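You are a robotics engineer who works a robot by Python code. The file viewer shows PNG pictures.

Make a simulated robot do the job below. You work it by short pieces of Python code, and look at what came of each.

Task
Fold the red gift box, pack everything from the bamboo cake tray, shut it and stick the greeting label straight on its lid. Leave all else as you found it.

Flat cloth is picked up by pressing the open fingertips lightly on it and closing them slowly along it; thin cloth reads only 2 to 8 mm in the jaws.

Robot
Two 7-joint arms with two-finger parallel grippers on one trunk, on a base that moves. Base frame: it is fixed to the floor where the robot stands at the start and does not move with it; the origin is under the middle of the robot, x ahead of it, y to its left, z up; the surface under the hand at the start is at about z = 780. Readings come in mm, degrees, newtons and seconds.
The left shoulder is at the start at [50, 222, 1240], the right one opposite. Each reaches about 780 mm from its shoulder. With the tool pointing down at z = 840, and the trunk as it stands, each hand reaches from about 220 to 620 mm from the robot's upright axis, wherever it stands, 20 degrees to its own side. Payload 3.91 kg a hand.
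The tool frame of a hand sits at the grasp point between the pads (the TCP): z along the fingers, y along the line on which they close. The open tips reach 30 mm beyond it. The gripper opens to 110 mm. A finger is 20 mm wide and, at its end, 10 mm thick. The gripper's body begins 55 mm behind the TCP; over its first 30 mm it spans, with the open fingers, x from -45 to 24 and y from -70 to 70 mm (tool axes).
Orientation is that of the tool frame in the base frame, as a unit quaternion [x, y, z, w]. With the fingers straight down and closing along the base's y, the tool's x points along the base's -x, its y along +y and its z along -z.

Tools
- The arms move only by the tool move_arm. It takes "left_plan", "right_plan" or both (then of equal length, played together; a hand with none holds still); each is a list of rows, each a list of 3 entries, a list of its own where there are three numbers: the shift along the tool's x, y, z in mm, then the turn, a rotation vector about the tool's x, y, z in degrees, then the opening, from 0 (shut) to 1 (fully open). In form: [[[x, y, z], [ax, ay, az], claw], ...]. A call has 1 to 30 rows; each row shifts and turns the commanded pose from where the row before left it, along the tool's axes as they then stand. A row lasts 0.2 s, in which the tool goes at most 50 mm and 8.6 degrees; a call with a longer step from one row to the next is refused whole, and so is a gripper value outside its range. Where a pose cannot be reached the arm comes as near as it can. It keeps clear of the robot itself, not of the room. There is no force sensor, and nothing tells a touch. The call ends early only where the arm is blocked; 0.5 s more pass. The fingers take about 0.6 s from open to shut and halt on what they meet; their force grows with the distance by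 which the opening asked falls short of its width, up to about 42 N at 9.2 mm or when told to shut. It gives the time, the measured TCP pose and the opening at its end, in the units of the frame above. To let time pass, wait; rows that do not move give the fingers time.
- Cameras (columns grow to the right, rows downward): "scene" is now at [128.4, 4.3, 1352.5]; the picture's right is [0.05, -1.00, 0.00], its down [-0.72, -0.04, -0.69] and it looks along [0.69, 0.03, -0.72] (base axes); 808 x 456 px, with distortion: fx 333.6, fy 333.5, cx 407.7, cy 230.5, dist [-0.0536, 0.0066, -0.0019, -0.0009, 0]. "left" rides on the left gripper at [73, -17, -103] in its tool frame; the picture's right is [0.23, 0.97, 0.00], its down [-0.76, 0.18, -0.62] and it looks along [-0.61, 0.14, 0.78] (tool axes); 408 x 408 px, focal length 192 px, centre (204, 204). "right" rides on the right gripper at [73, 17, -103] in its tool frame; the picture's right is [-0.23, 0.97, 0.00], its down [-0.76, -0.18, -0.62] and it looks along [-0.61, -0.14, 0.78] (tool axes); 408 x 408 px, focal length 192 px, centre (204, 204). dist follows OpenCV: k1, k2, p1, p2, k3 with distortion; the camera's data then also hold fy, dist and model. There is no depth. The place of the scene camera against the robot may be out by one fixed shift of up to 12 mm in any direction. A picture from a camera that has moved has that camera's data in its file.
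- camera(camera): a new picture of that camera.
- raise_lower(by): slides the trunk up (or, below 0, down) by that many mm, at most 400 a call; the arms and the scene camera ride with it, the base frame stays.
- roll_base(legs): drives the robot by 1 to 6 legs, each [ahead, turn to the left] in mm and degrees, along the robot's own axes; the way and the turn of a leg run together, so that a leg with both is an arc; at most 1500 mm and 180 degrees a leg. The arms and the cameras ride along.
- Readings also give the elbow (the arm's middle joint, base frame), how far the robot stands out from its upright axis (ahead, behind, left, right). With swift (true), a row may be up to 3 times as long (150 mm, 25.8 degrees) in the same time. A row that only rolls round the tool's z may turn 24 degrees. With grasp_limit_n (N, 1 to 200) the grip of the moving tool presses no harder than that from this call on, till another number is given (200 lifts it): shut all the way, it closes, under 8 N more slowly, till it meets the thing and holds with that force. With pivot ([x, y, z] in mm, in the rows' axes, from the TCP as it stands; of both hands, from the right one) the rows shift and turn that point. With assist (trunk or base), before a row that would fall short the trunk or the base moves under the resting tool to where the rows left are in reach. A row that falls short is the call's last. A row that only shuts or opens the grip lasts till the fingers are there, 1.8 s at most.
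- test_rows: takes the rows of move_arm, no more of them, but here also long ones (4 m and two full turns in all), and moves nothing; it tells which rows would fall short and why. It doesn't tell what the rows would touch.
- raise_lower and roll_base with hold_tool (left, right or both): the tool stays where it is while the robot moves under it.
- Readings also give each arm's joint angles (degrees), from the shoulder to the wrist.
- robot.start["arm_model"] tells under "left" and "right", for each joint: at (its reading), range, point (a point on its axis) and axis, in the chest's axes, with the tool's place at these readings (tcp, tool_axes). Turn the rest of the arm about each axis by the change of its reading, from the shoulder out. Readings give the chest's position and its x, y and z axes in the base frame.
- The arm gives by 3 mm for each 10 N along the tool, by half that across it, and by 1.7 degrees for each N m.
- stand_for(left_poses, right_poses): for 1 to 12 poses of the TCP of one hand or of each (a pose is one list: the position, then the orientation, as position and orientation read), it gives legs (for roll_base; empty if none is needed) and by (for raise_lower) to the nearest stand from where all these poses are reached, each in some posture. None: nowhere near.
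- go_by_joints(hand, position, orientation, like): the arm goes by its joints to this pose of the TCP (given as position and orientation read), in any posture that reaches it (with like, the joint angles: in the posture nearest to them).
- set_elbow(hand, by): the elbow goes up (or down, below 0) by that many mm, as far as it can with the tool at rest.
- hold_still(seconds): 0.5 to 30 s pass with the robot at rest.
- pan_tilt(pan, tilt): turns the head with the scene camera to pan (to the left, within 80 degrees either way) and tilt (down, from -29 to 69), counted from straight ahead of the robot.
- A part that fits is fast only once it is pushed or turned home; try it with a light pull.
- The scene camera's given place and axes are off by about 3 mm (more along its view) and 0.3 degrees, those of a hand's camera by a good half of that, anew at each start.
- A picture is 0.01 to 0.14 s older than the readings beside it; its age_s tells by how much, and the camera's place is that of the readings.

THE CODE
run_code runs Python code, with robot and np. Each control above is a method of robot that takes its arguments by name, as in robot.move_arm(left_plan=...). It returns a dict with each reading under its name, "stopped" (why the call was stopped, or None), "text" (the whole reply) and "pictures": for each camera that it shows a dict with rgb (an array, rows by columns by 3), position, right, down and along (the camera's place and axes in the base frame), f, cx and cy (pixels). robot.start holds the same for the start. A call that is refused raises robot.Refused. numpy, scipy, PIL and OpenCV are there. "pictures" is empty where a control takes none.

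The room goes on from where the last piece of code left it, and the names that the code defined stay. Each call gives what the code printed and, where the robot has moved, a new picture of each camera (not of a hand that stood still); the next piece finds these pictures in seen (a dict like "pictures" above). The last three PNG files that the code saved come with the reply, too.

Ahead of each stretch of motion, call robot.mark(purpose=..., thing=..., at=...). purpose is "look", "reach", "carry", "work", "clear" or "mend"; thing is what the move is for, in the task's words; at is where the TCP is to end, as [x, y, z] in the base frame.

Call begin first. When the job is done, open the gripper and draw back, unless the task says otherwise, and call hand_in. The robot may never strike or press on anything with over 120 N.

Request:
begin()

```text
The code runs in /workdir/runs/start0.
clock: 0.0
left_position: [510.5, 114.7, 1067.8]
left_orientation: [-0.001, 1.0, 0.0, 0.001]
left_width: 110.3
left_joint angles: [101.6, 25.4, -104.3, 80.7, -78.1, 82.6, -126.7]
left_elbow: [327.1, 331.2, 1289.4]
right_position: [482.0, -282.4, 965.1]
right_orientation: [0.0, 1.0, 0.0, 0.0]
right_width: 109.9
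right_joint angles: [43.8, -19.2, 34.7, 89.3, -40.7, -115.2, -36.2]
right_elbow: [258.0, -133.7, 1045.1]
trunk travel left (down, up): [-482.0, 0.0]
robot x, y, heading: [2.2, -0.7, -0.1]
stands out: [557.0, 293.0, 402.0, 352.0]
chest position: [-1.4, -0.6, 1240.7]
chest axes: [[1.0, 0.0, 0.0], [0.0, 1.0, 0.0], [0.0, 0.0, 1.0]]
head pan, tilt: [2.8, 46.3]
at 0 s; pictures: scene, right, left
```

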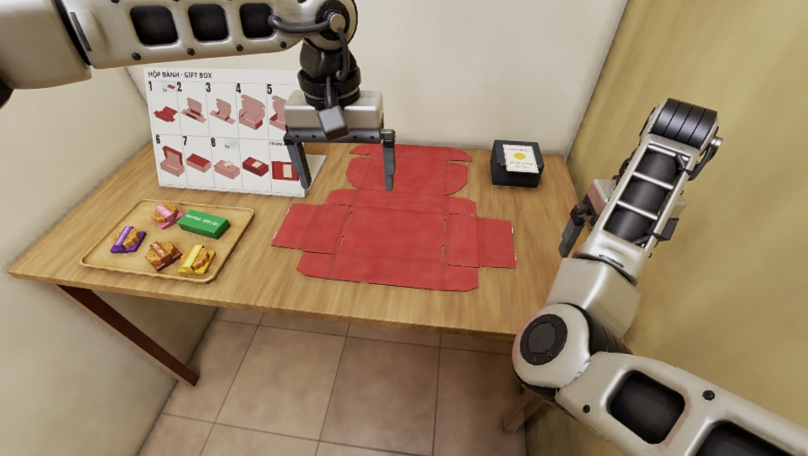

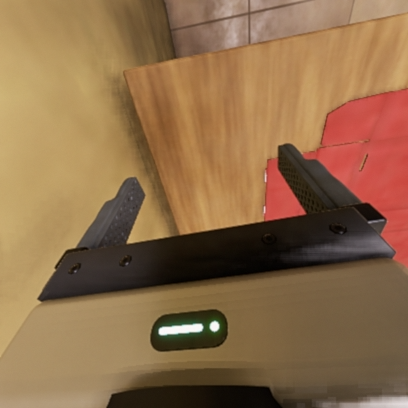

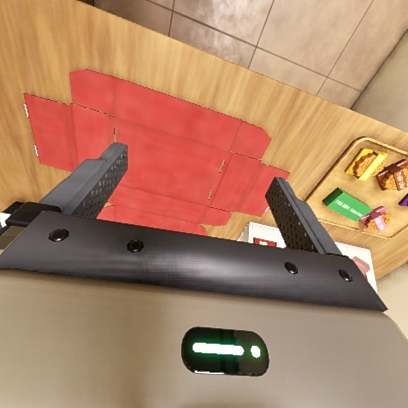

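```python
import cv2, json
from PIL import Image
print({k:(v if k!='pictures' else list(v.keys())) for k,v in robot.start.items()})
for n,p in robot.start['pictures'].items():
    print(n,{k:v for k,v in p.items() if k!='rgb'})
S=robot.start['pictures']['scene']
def crop(img,x0,y0,x1,y1,s,name):
    c=img[y0:y1,x0:x1]
    c=cv2.resize(c,None,fx=s,fy=s,interpolation=cv2.INTER_CUBIC)
    Image.fromarray(c).save(name)
crop(S['rgb'],140,60,340,205,6,'a.png')
crop(S['rgb'],260,130,560,305,5,'b.png')
crop(S['rgb'],70,185,270,295,6,'c.png')
```

```text
{'stopped': None, 'text': 'clock: 0.0\nleft_position: [510.5, 114.7, 1067.8]\nleft_orientation: [-0.001, 1.0, 0.0, 0.001]\nleft_width: 110.3\nleft_joint angles: [101.6, 25.4, -104.3, 80.7, -78.1, 82.6, -126.7]\nleft_elbow: [327.1, 331.2, 1289.4]\nright_position: [482.0, -282.4, 965.1]\nright_orientation: [0.0, 1.0, 0.0, 0.0]\nright_width: 109.9\nright_joint angles: [43.8, -19.2, 34.7, 89.3, -40.7, -115.2, -36.2]\nright_elbow: [258.0, -133.7, 1045.1]\ntrunk travel left (down, up): [-482.0, 0.0]\nrobot x, y, heading: [2.2, -0.7, -0.1]\nstands out: [557.0, 293.0, 402.0, 352.0]\nchest position: [-1.4, -0.6, 1240.7]\nchest axes: [[1.0, 0.0, 0.0], [0.0, 1.0, 0.0], [0.0, 0.0, 1.0]]\nhead pan, tilt: [2.8, 46.3]', 'clock': 0.0, 'left_position': [510.5, 114.7, 1067.8], 'left_orientation': [-0.001, 1.0, 0.0, 0.001], 'left_width': 110.3, 'left_joint angles': [101.6, 25.4, -104.3, 80.7, -78.1, 82.6, -126.7], 'left_elbow': [327.1, 331.2, 1289.4], 'right_position': [482.0, -282.4, 965.1], 'right_orientation': [0.0, 1.0, 0.0, 0.0], 'right_width': 109.9, 'right_joint angles': [43.8, -19.2, 34.7, 89.3, -40.7, -115.2, -36.2], 'right_elbow': [258.0, -133.7, 1045.1], 'trunk travel left (down, up)': [-482.0, 0.0], 'robot x, y, heading': [2.2, -0.7, -0.1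], 'stands out': [557.0, 293.0, 402.0, 352.0], 'chest position': [-1.4, -0.6, 1240.7], 'chest axes': [[1.0, 0.0, 0.0], [0.0, 1.0, 0.0], [0.0, 0.0, 1.0]], 'head pan, tilt': [2.8, 46.3], 'pictures': ['scene', 'right', 'left'], 'arm_model': {'left': {'at': [101.55, 25.39, -104.33, 80.69, -78.13, 82.63, -126.69], 'range': [[-66.0, 170.0], [-23.0, 147.0], [-147.0, 147.0], [2.0, 144.0], [-164.0, 164.0], [-115.0, 115.0], [-172.0, 172.0]], 'point': [[50.0, 157.8, 0.0], [50.0, 222.2, 0.0], [129.0, 260.5, 16.2], [322.5, 332.3, 50.7], [393.2, 270.4, 42.9], [509.5, 114.9, 17.9], [509.6, 114.8, -37.1]], 'axis': [[0.0, -1.0, 0.0], [-0.2003, 0.0, 0.9797], [-0.8851, -0.4288, -0.1809], [0.09, 0.2236, -0.9705], [-0.5937, 0.7944, 0.128], [0.801, 0.5986, 0.0003], [-0.0005, 0.0001, 1.0]], 'slides': [False, False, False, False, False, False, False], 'tcp': [509.6, 114.8, -172.1], 'tool_axes': [[-1.0, -0.0014, -0.0005], [-0.0014, 1.0, -0.0001], [0.0005, -0.0001, -1.0]]}, 'right': {'at': [43.82, -19.22, 34.7, 89.34, -40.66, -115.17, -36.16], 'range': [[-66.0, 170.0], [-23.0, 147.0], [-147.0, 147.0], [2.0, 144.0], [-164.0, 164.0], [-115.0, 115.0], [-172.0, 172.0]], 'point': [[50.0, -157.8, 0.0], [50.0, -222.2, 0.0], [108.4, -192.8, -60.8], [259.0, -135.0, -194.1], [339.3, -177.5, -168.5], [482.3, -282.0, -85.1], [482.3, -282.1, -140.1]], 'axis': [[0.0, -1.0, 0.0], [-0.7215, 0.0, -0.6924], [0.6538, 0.3292, -0.6813], [-0.2234, -0.7763, -0.5895], [0.7304, -0.5338, 0.4261], [-0.59, -0.8074, -0.0001], [0.0008, -0.0005, -1.0]], 'slides': [False, False, False, False, False, False, False], 'tcp': [482.5, -282.1, -275.1], 'tool_axes': [[-1.0, -0.0001, -0.0008], [-0.0001, 1.0, -0.0005], [0.0008, -0.0005, -1.0]]}}}
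scene {'position': array([ 128.4,    4.3, 1352.5]), 'right': array([ 0.0487, -0.9988,  0.    ]), 'down': array([-0.7223, -0.0352, -0.6907]), 'along': array([ 0.6899,  0.0336, -0.7232]), 'f': 333.6, 'cx': 407.7, 'cy': 230.5, 'fy': 333.5, 'dist': array([-0.0536,  0.0066, -0.0019, -0.0009,  0.    ]), 'model': 'radial', 'age_s': 0.126}
right {'position': array([ 409.4, -264.5, 1069.8]), 'right': array([2.271e-01, 9.739e-01, 3.000e-04]), 'down': array([ 0.7614, -0.1777,  0.6234]), 'along': array([ 0.6072, -0.1414, -0.7819]), 'f': 191.6, 'cx': 204.0, 'cy': 204.0, 'age_s': 0.13}
left {'position': array([ 437.5,   98.1, 1170.8]), 'right': array([-2.298e-01,  9.732e-01, -9.000e-04]), 'down': array([0.7613, 0.1803, 0.6228]), 'along': array([ 0.6064,  0.1424, -0.7824]), 'f': 191.6, 'cx': 204.0, 'cy': 204.0, 'age_s': 0.137}
at 0 s; pictures: a.png, b.png, c.png
```

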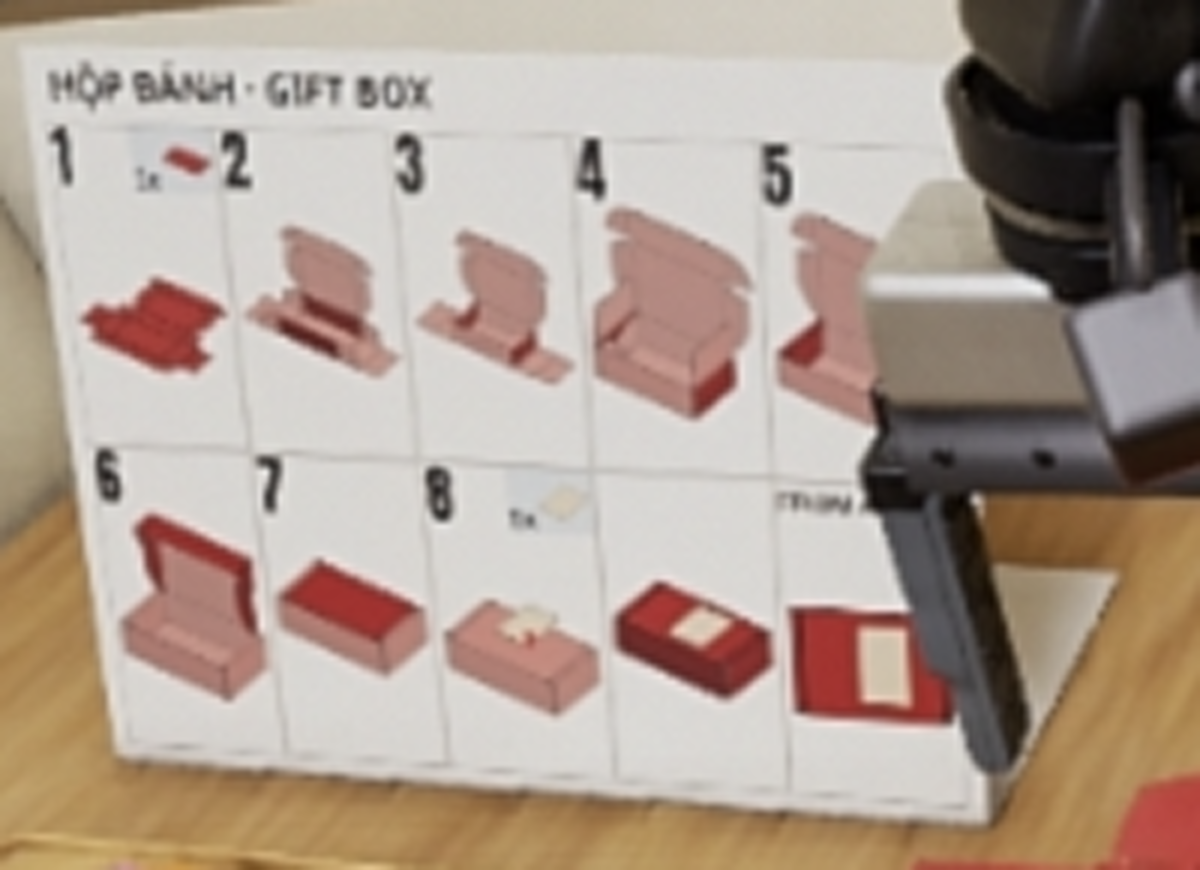

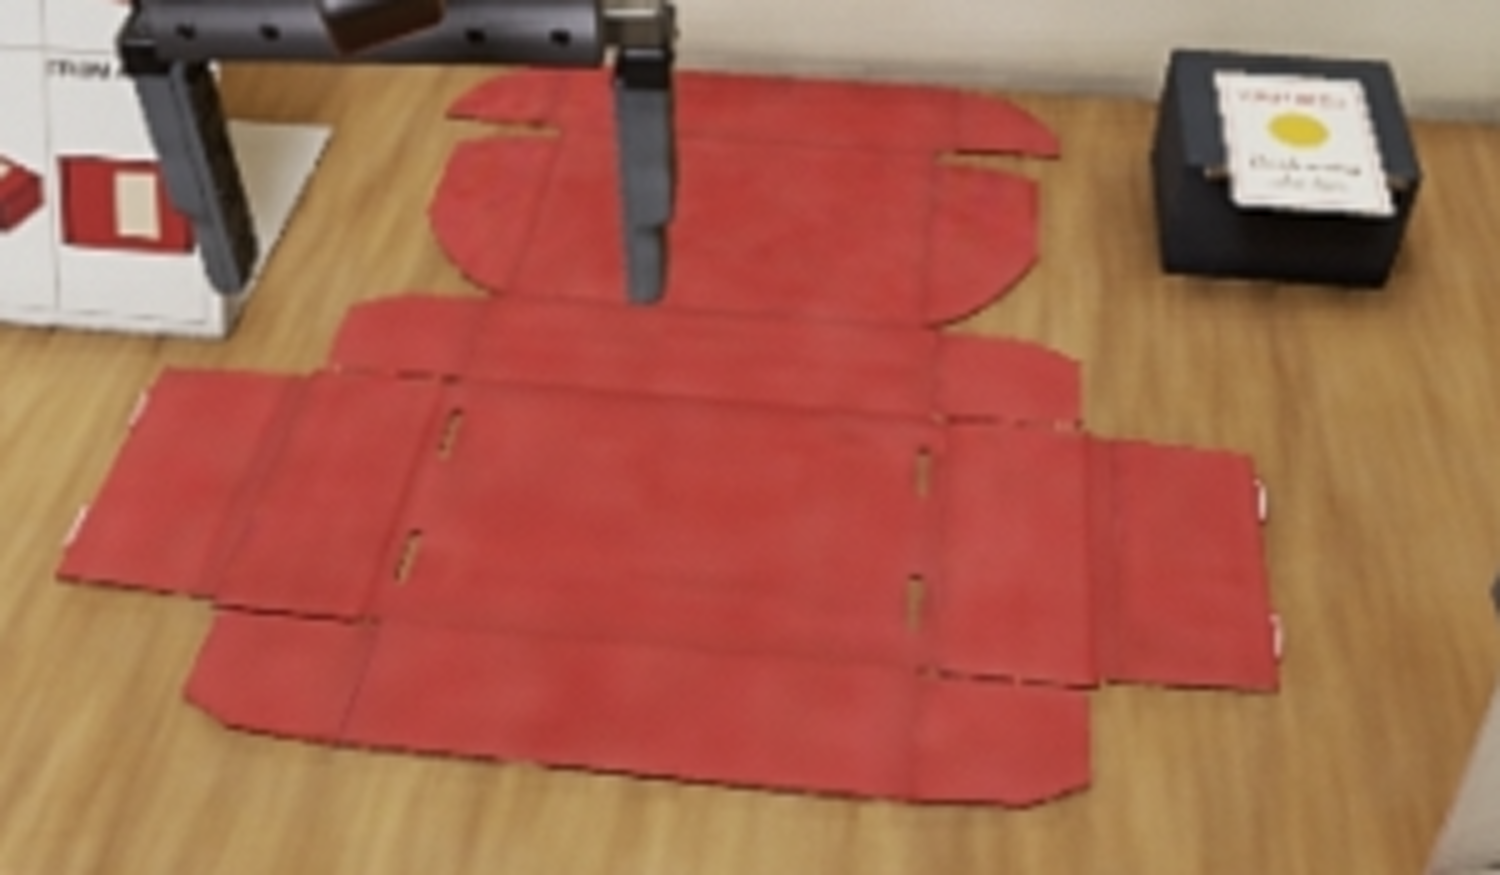

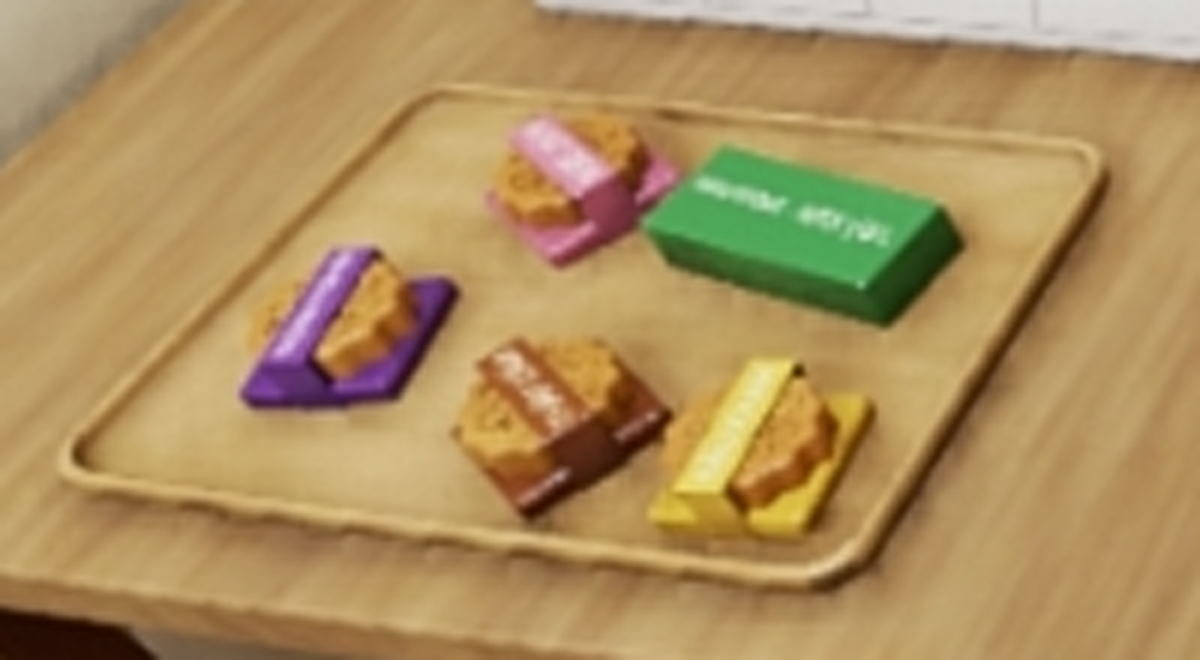

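```python
from scipy.spatial.transform import Rotation as Rot
def camK(p):
    K=np.array([[p['f'],0,p['cx']],[0,p.get('fy',p['f']),p['cy']],[0,0,1.]])
    d=np.array(p.get('dist',np.zeros(5)),float)
    R=np.array([p['right'],p['down'],p['along']],float)
    return K,d,R,np.array(p['position'],float)
def proj(p,P):
    K,d,R,c=camK(p)
    P=np.asarray(P,float); sh=P.shape[:-1]
    Q=(P.reshape(-1,3)-c)@R.T
    x=Q[:,0]/Q[:,2]; y=Q[:,1]/Q[:,2]
    r2=x*x+y*y
    k=1+d[0]*r2+d[1]*r2*r2+d[4]*r2**3
    xd=x*k+2*d[2]*x*y+d[3]*(r2+2*x*x); yd=y*k+d[2]*(r2+2*y*y)+2*d[3]*x*y
    uv=np.stack([K[0,0]*xd+K[0,2],K[1,1]*yd+K[1,2]],-1)
    uv[Q[:,2]<=1]=-1e4
    return uv.reshape(sh+(2,))
def ray(p,u,v):
    K,d,R,c=camK(p)
    xy=cv2.undistortPointsIter(np.array([[[u,v]]],float),K,d,None,None,(cv2.TERM_CRITERIA_COUNT|cv2.TERM_CRITERIA_EPS,50,1e-9))[0,0]
    r=R.T@np.array([xy[0],xy[1],1.]); return c,r/np.linalg.norm(r)
def onz(p,u,v,z):
    c,r=ray(p,u,v); return c+r*(z-c[2])/r[2]
def tri(*obs):
    A=np.zeros((3,3));b=np.zeros(3);rs=[]
    for p,u,v in obs:
        c,r=ray(p,u,v);M=np.eye(3)-np.outer(r,r);A+=M;b+=M@c;rs.append((c,M))
    X=np.linalg.solve(A,b)
    return X,[float(np.linalg.norm(M@(X-c))) for c,M in rs]
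def ortho(p,x0,x1,y0,y1,z,s=2,name=None,grid=50,img=None):
    xs=np.arange(x1,x0,-1/s); ys=np.arange(y1,y0,-1/s)
    X,Y=np.meshgrid(xs,ys,indexing='ij')
    uv=proj(p,np.stack([X,Y,np.full_like(X,z)],-1)).astype(np.float32)
    o=cv2.remap(p['rgb'] if img is None else img,uv[...,0],uv[...,1],cv2.INTER_CUBIC)
    o=np.ascontiguousarray(o)
    if grid:
        for x in range(int(np.ceil(x0/grid))*grid,int(x1)+1,grid):
            r=int(round((x1-x)*s)); cv2.line(o,(0,r),(12,r),(0,0,255),1); cv2.putText(o,str(x),(14,r+4),0,0.45,(0,0,255),1)
            for y in range(int(np.ceil(y0/grid))*grid,int(y1)+1,grid):
                c=int(round((y1-y)*s)); cv2.drawMarker(o,(c,r),(0,255,255),cv2.MARKER_CROSS,7,1)
        for y in range(int(np.ceil(y0/grid))*grid,int(y1)+1,grid):
            c=int(round((y1-y)*s)); cv2.line(o,(c,0),(c,12),(0,0,255),1); cv2.putText(o,str(y),(c-14,26),0,0.45,(0,0,255),1)
    if name: Image.fromarray(o).save(name)
    return o
def avgpic(cam,n=6):
    ps=[robot.camera(camera=cam)['pictures'][cam] for _ in range(n)]
    p=dict(ps[-1]); p['rgb']=np.mean([q['rgb'].astype(float) for q in ps],0).round().astype(np.uint8); return p
S0=avgpic('scene'); L0=avgpic('left'); R0=avgpic('right')
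ortho(S0,380,950,-330,330,780,2,'a.png')
ortho(L0,380,950,-330,330,780,2,'b.png')
ortho(R0,380,950,-330,330,780,2,'c.png')
r=robot.camera(camera='scene');print(r['text'])
```

```text
taken
at 0 s; pictures: a.png, b.png, c.png
```

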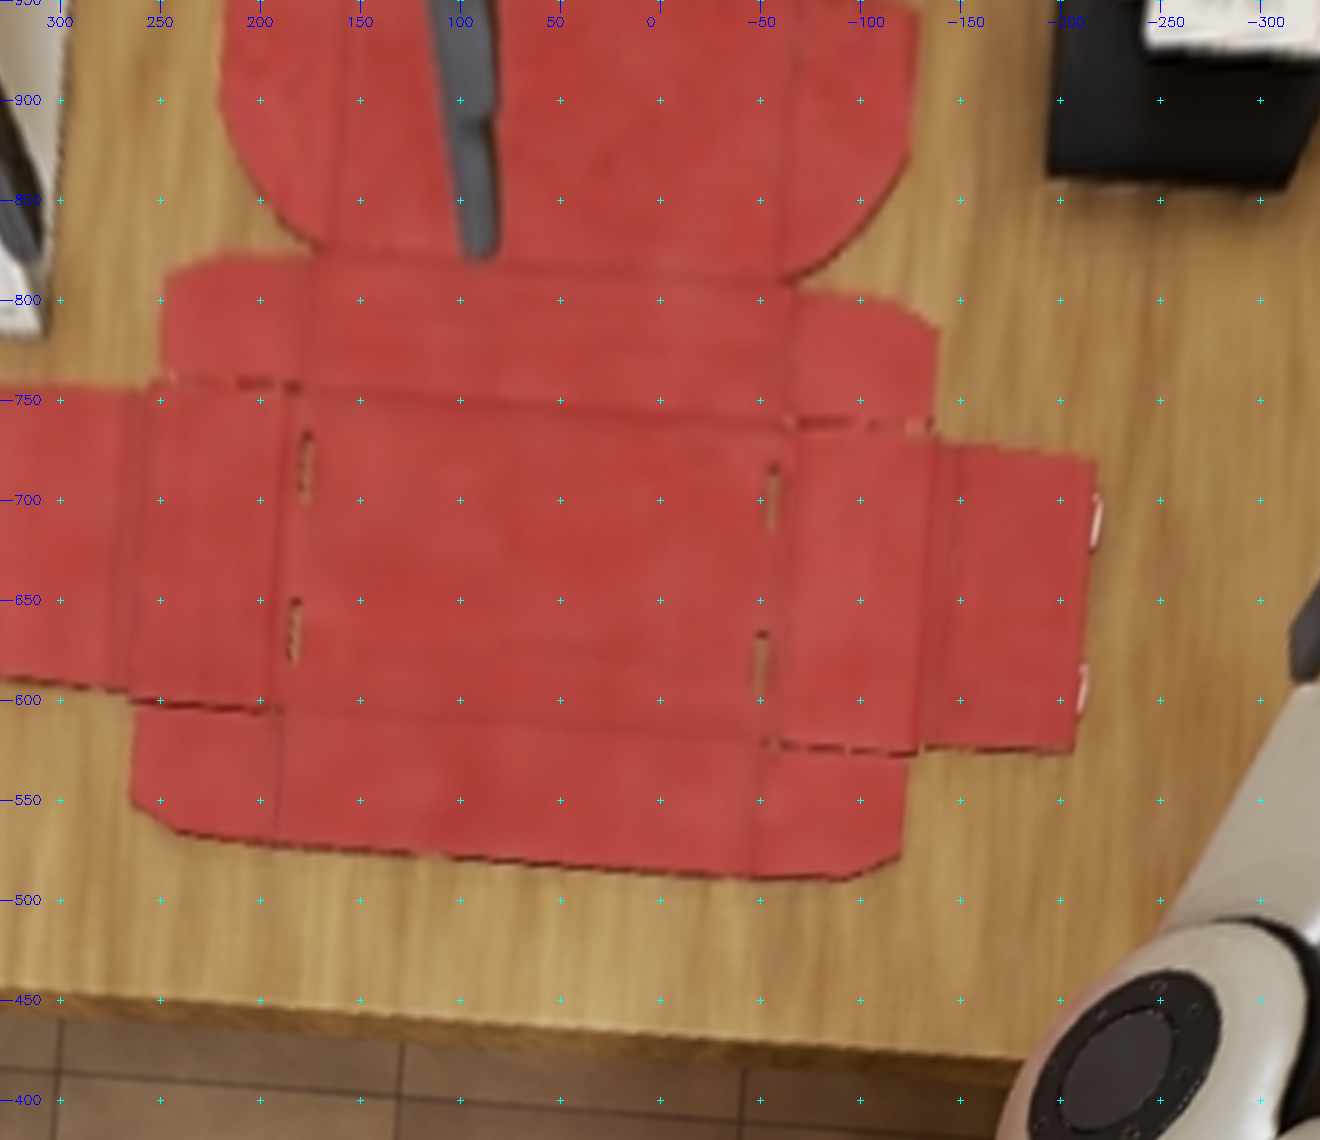

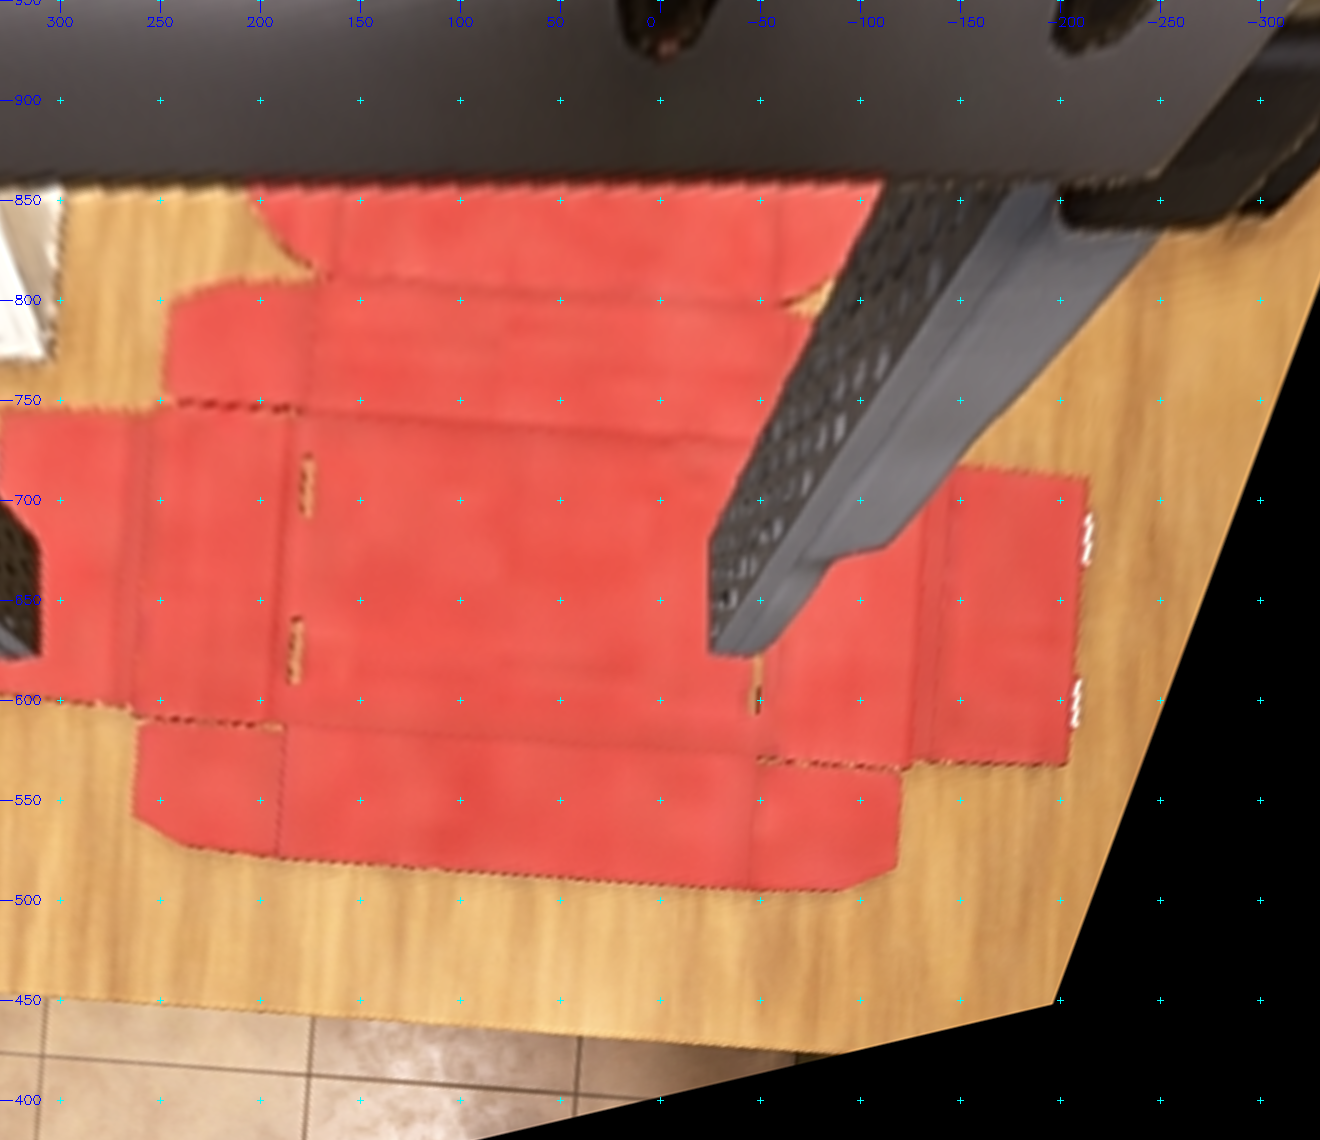

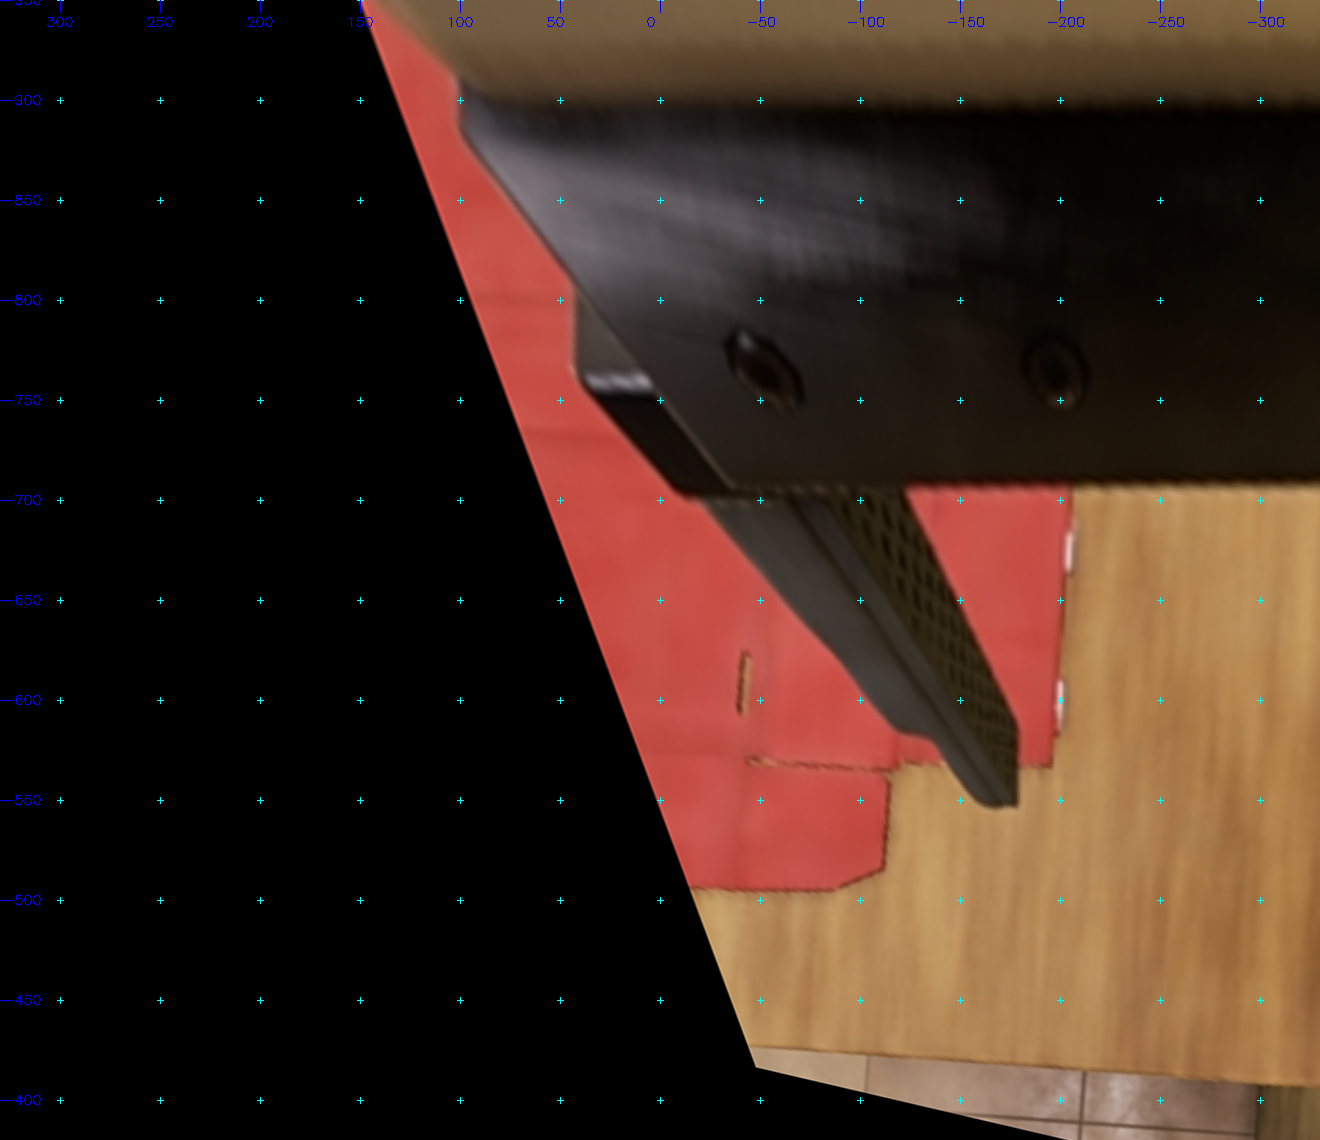

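```python
def redness(img):
    f=img.astype(np.float32)
    return (f[...,0]-f[...,1])/(f[...,0]+f[...,1]+1)
for z in [783,786,789]:
    a=ortho(L0,480,720,-230,-20,z,3,grid=0); b=ortho(R0,480,720,-230,-20,z,3,grid=0)
    if z==783: out=[]
    out.append(np.vstack([((a.astype(int)+b)//2).astype(np.uint8)]))
Image.fromarray(np.hstack(out)).save('a.png')
ortho(S0,380,1150,-450,850,785,1.2,'b.png')
def big(p,s,name):
    Image.fromarray(cv2.resize(p['rgb'],None,fx=s,fy=s,interpolation=cv2.INTER_CUBIC)).save(name)
big(L0,3,'c.png')
```

```text
at 0 s; pictures: a.png, b.png, c.png
```

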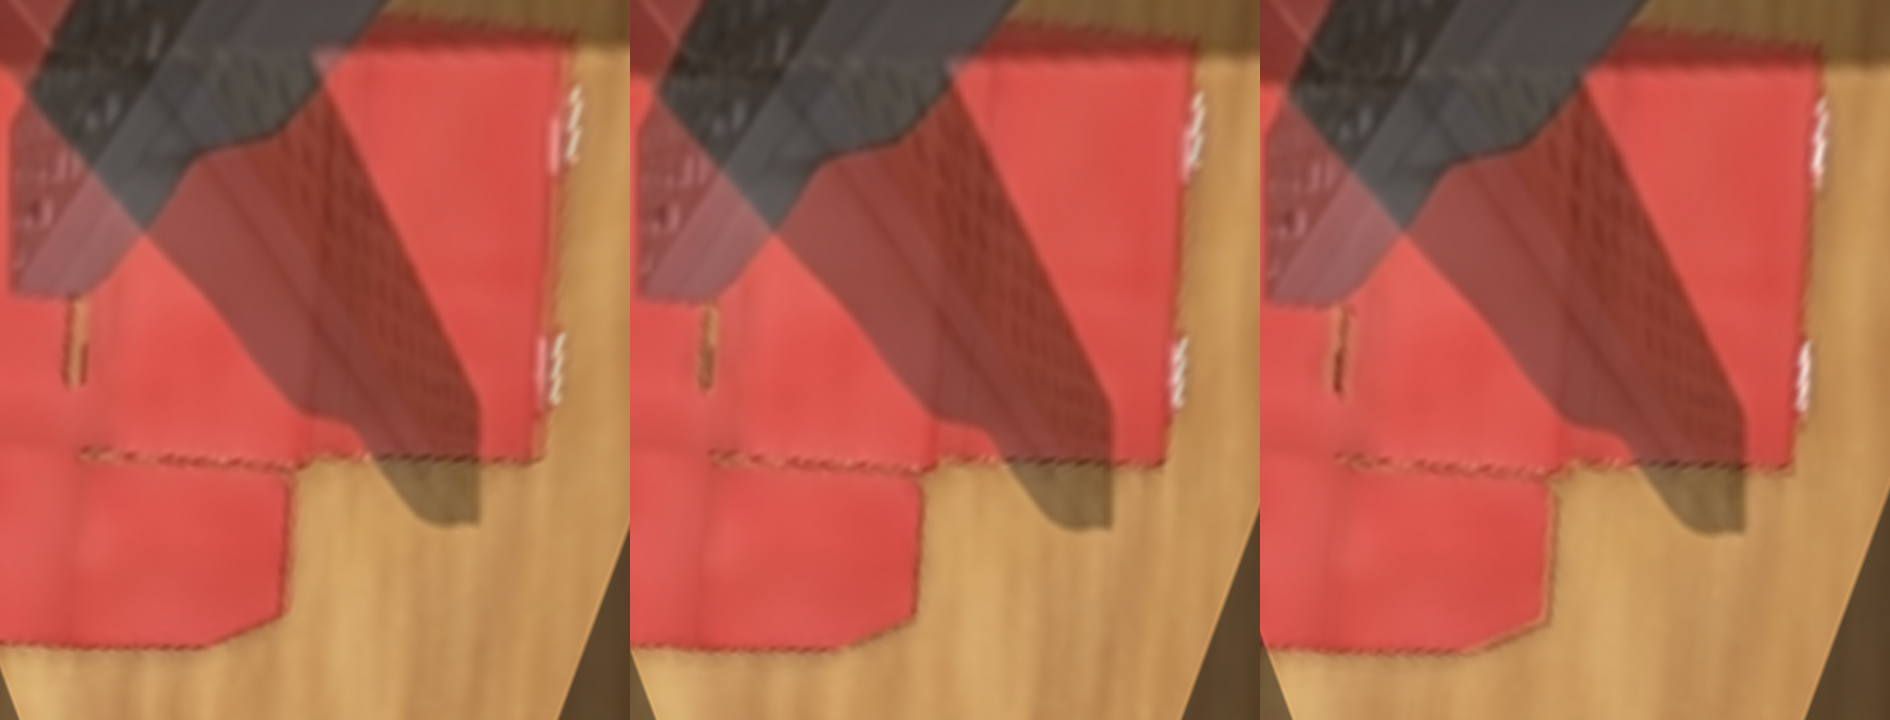

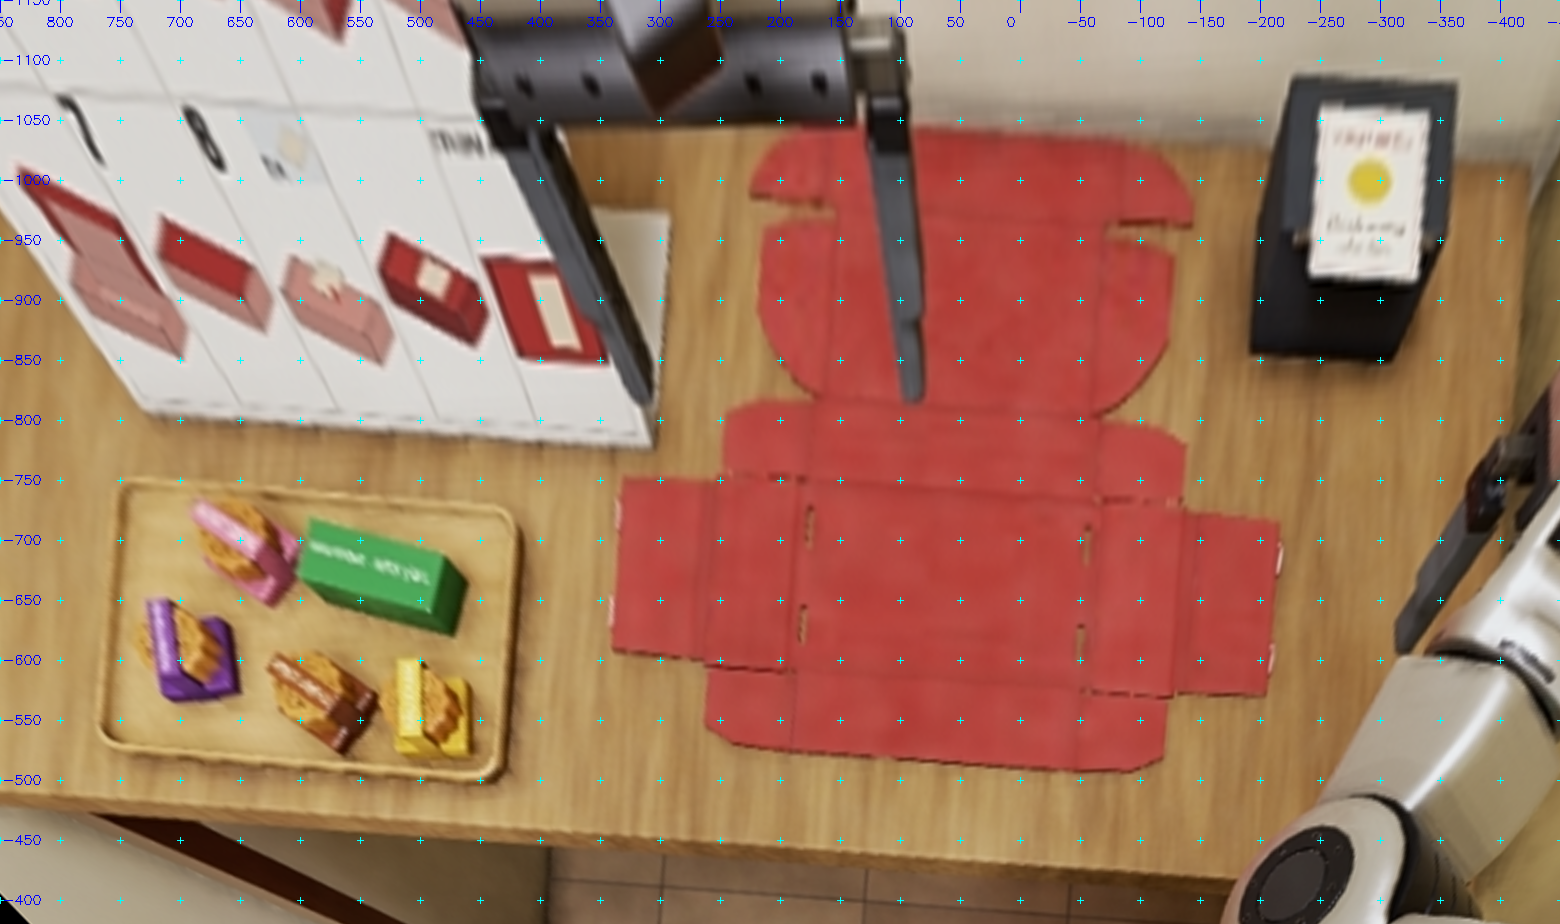

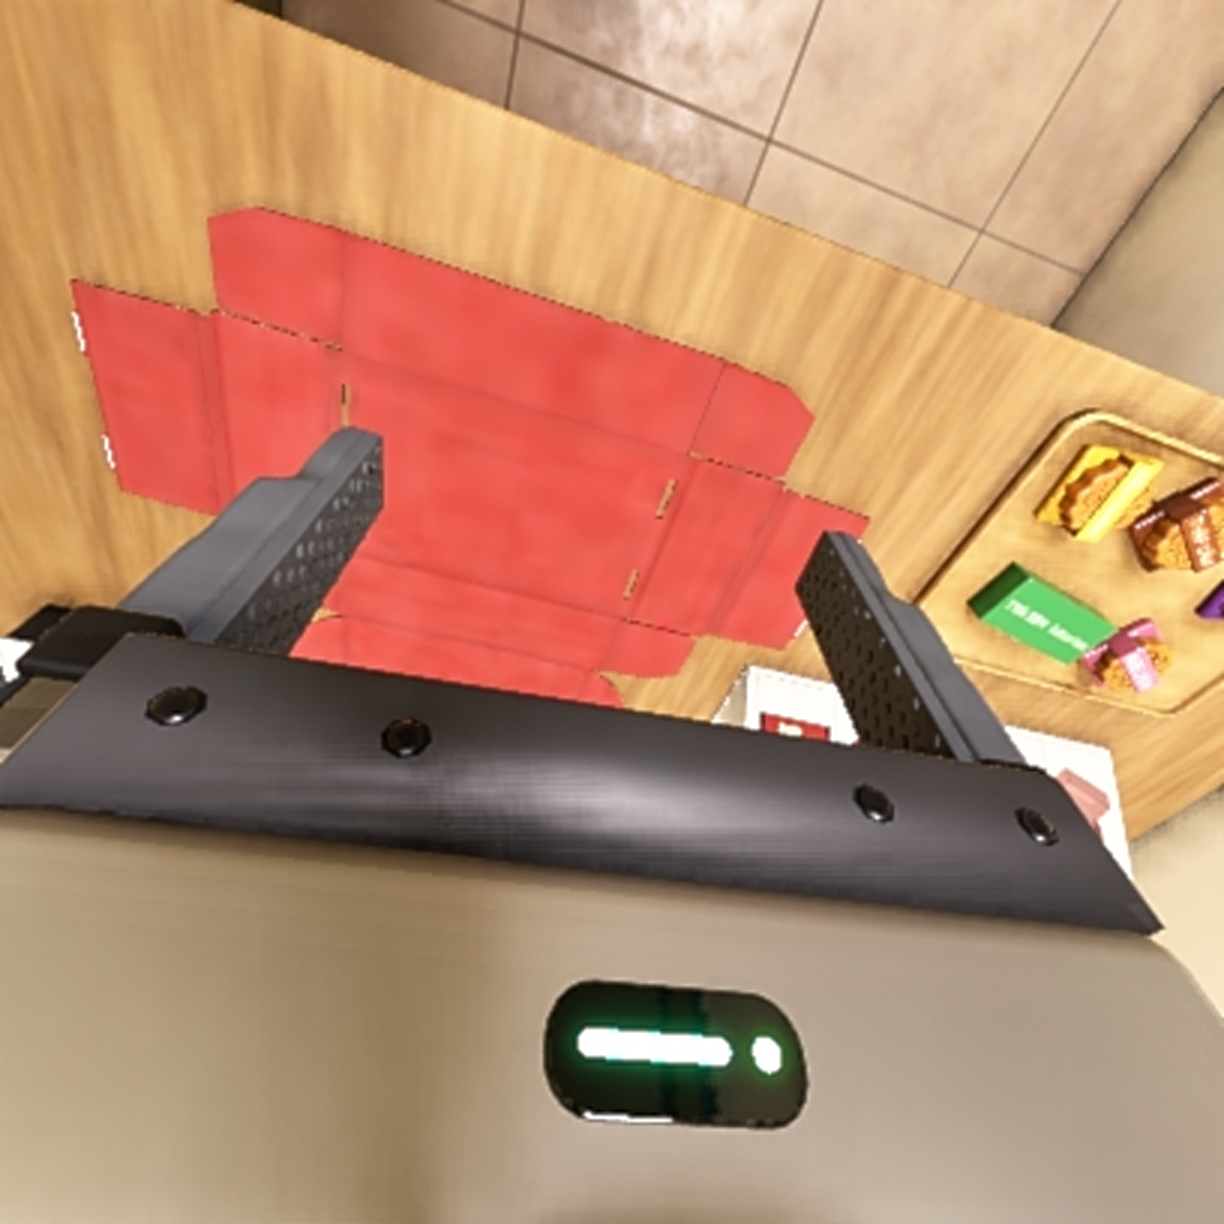

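```python
class BF:  # box frame: u away from robot, v left, w up from table
    def __init__(s,x,y,yaw,z=783.):
        s.o=np.array([x,y,z],float); s.yaw=yaw; s.R=Rot.from_euler('z',yaw,degrees=True)
    def W(s,p): return s.o+s.R.apply(np.asarray(p,float))
    def B(s,p): return s.R.inv().apply(np.asarray(p,float)-s.o)
def plane_view(p,bf,o,ea,eb,a0,a1,b0,b1,s=3,name=None,grid=20,lab=True):
    # image rows: a from a1 down to a0 ; cols: b from b1 to b0
    As=np.arange(a1,a0,-1/s); Bs=np.arange(b1,b0,-1/s)
    A,Bb=np.meshgrid(As,Bs,indexing='ij')
    P=np.array(o,float)+A[...,None]*np.array(ea,float)+Bb[...,None]*np.array(eb,float)
    Pw=bf.W(P.reshape(-1,3)).reshape(P.shape)
    uv=proj(p,Pw).astype(np.float32)
    im=np.ascontiguousarray(cv2.remap(p['rgb'],uv[...,0],uv[...,1],cv2.INTER_CUBIC))
    if grid:
        for a in range(int(np.ceil(a0/grid))*grid,int(a1)+1,grid):
            r=int(round((a1-a)*s)); cv2.putText(im,str(a),(2,r+4),0,0.4,(0,0,255),1)
            for b in range(int(np.ceil(b0/grid))*grid,int(b1)+1,grid):
                c=int(round((b1-b)*s)); cv2.drawMarker(im,(c,r),(0,255,255),cv2.MARKER_CROSS,5,1)
        for b in range(int(np.ceil(b0/grid))*grid,int(b1)+1,grid):
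            c=int(round((b1-b)*s)); cv2.putText(im,str(b),(c-12,12),0,0.4,(0,0,255),1)
    if name: Image.fromarray(im).save(name)
    return im
def top(p,bf,w,u0,u1,v0,v1,s=3,name=None,grid=20):
    return plane_view(p,bf,[0,0,w],[1,0,0],[0,1,0],u0,u1,v0,v1,s,name,grid)
bf=BF(655.5,65.5,-4.0)
top(L0,bf,2.5,-170,200,-290,290,3,'a.png')
S0c=dict(S0); S0c['position']=S0['position']+np.array([-5,0,-3.])
top(S0c,bf,2.5,-170,400,-290,290,2.6,'b.png')
```

```text
at 0 s; pictures: a.png, b.png
```

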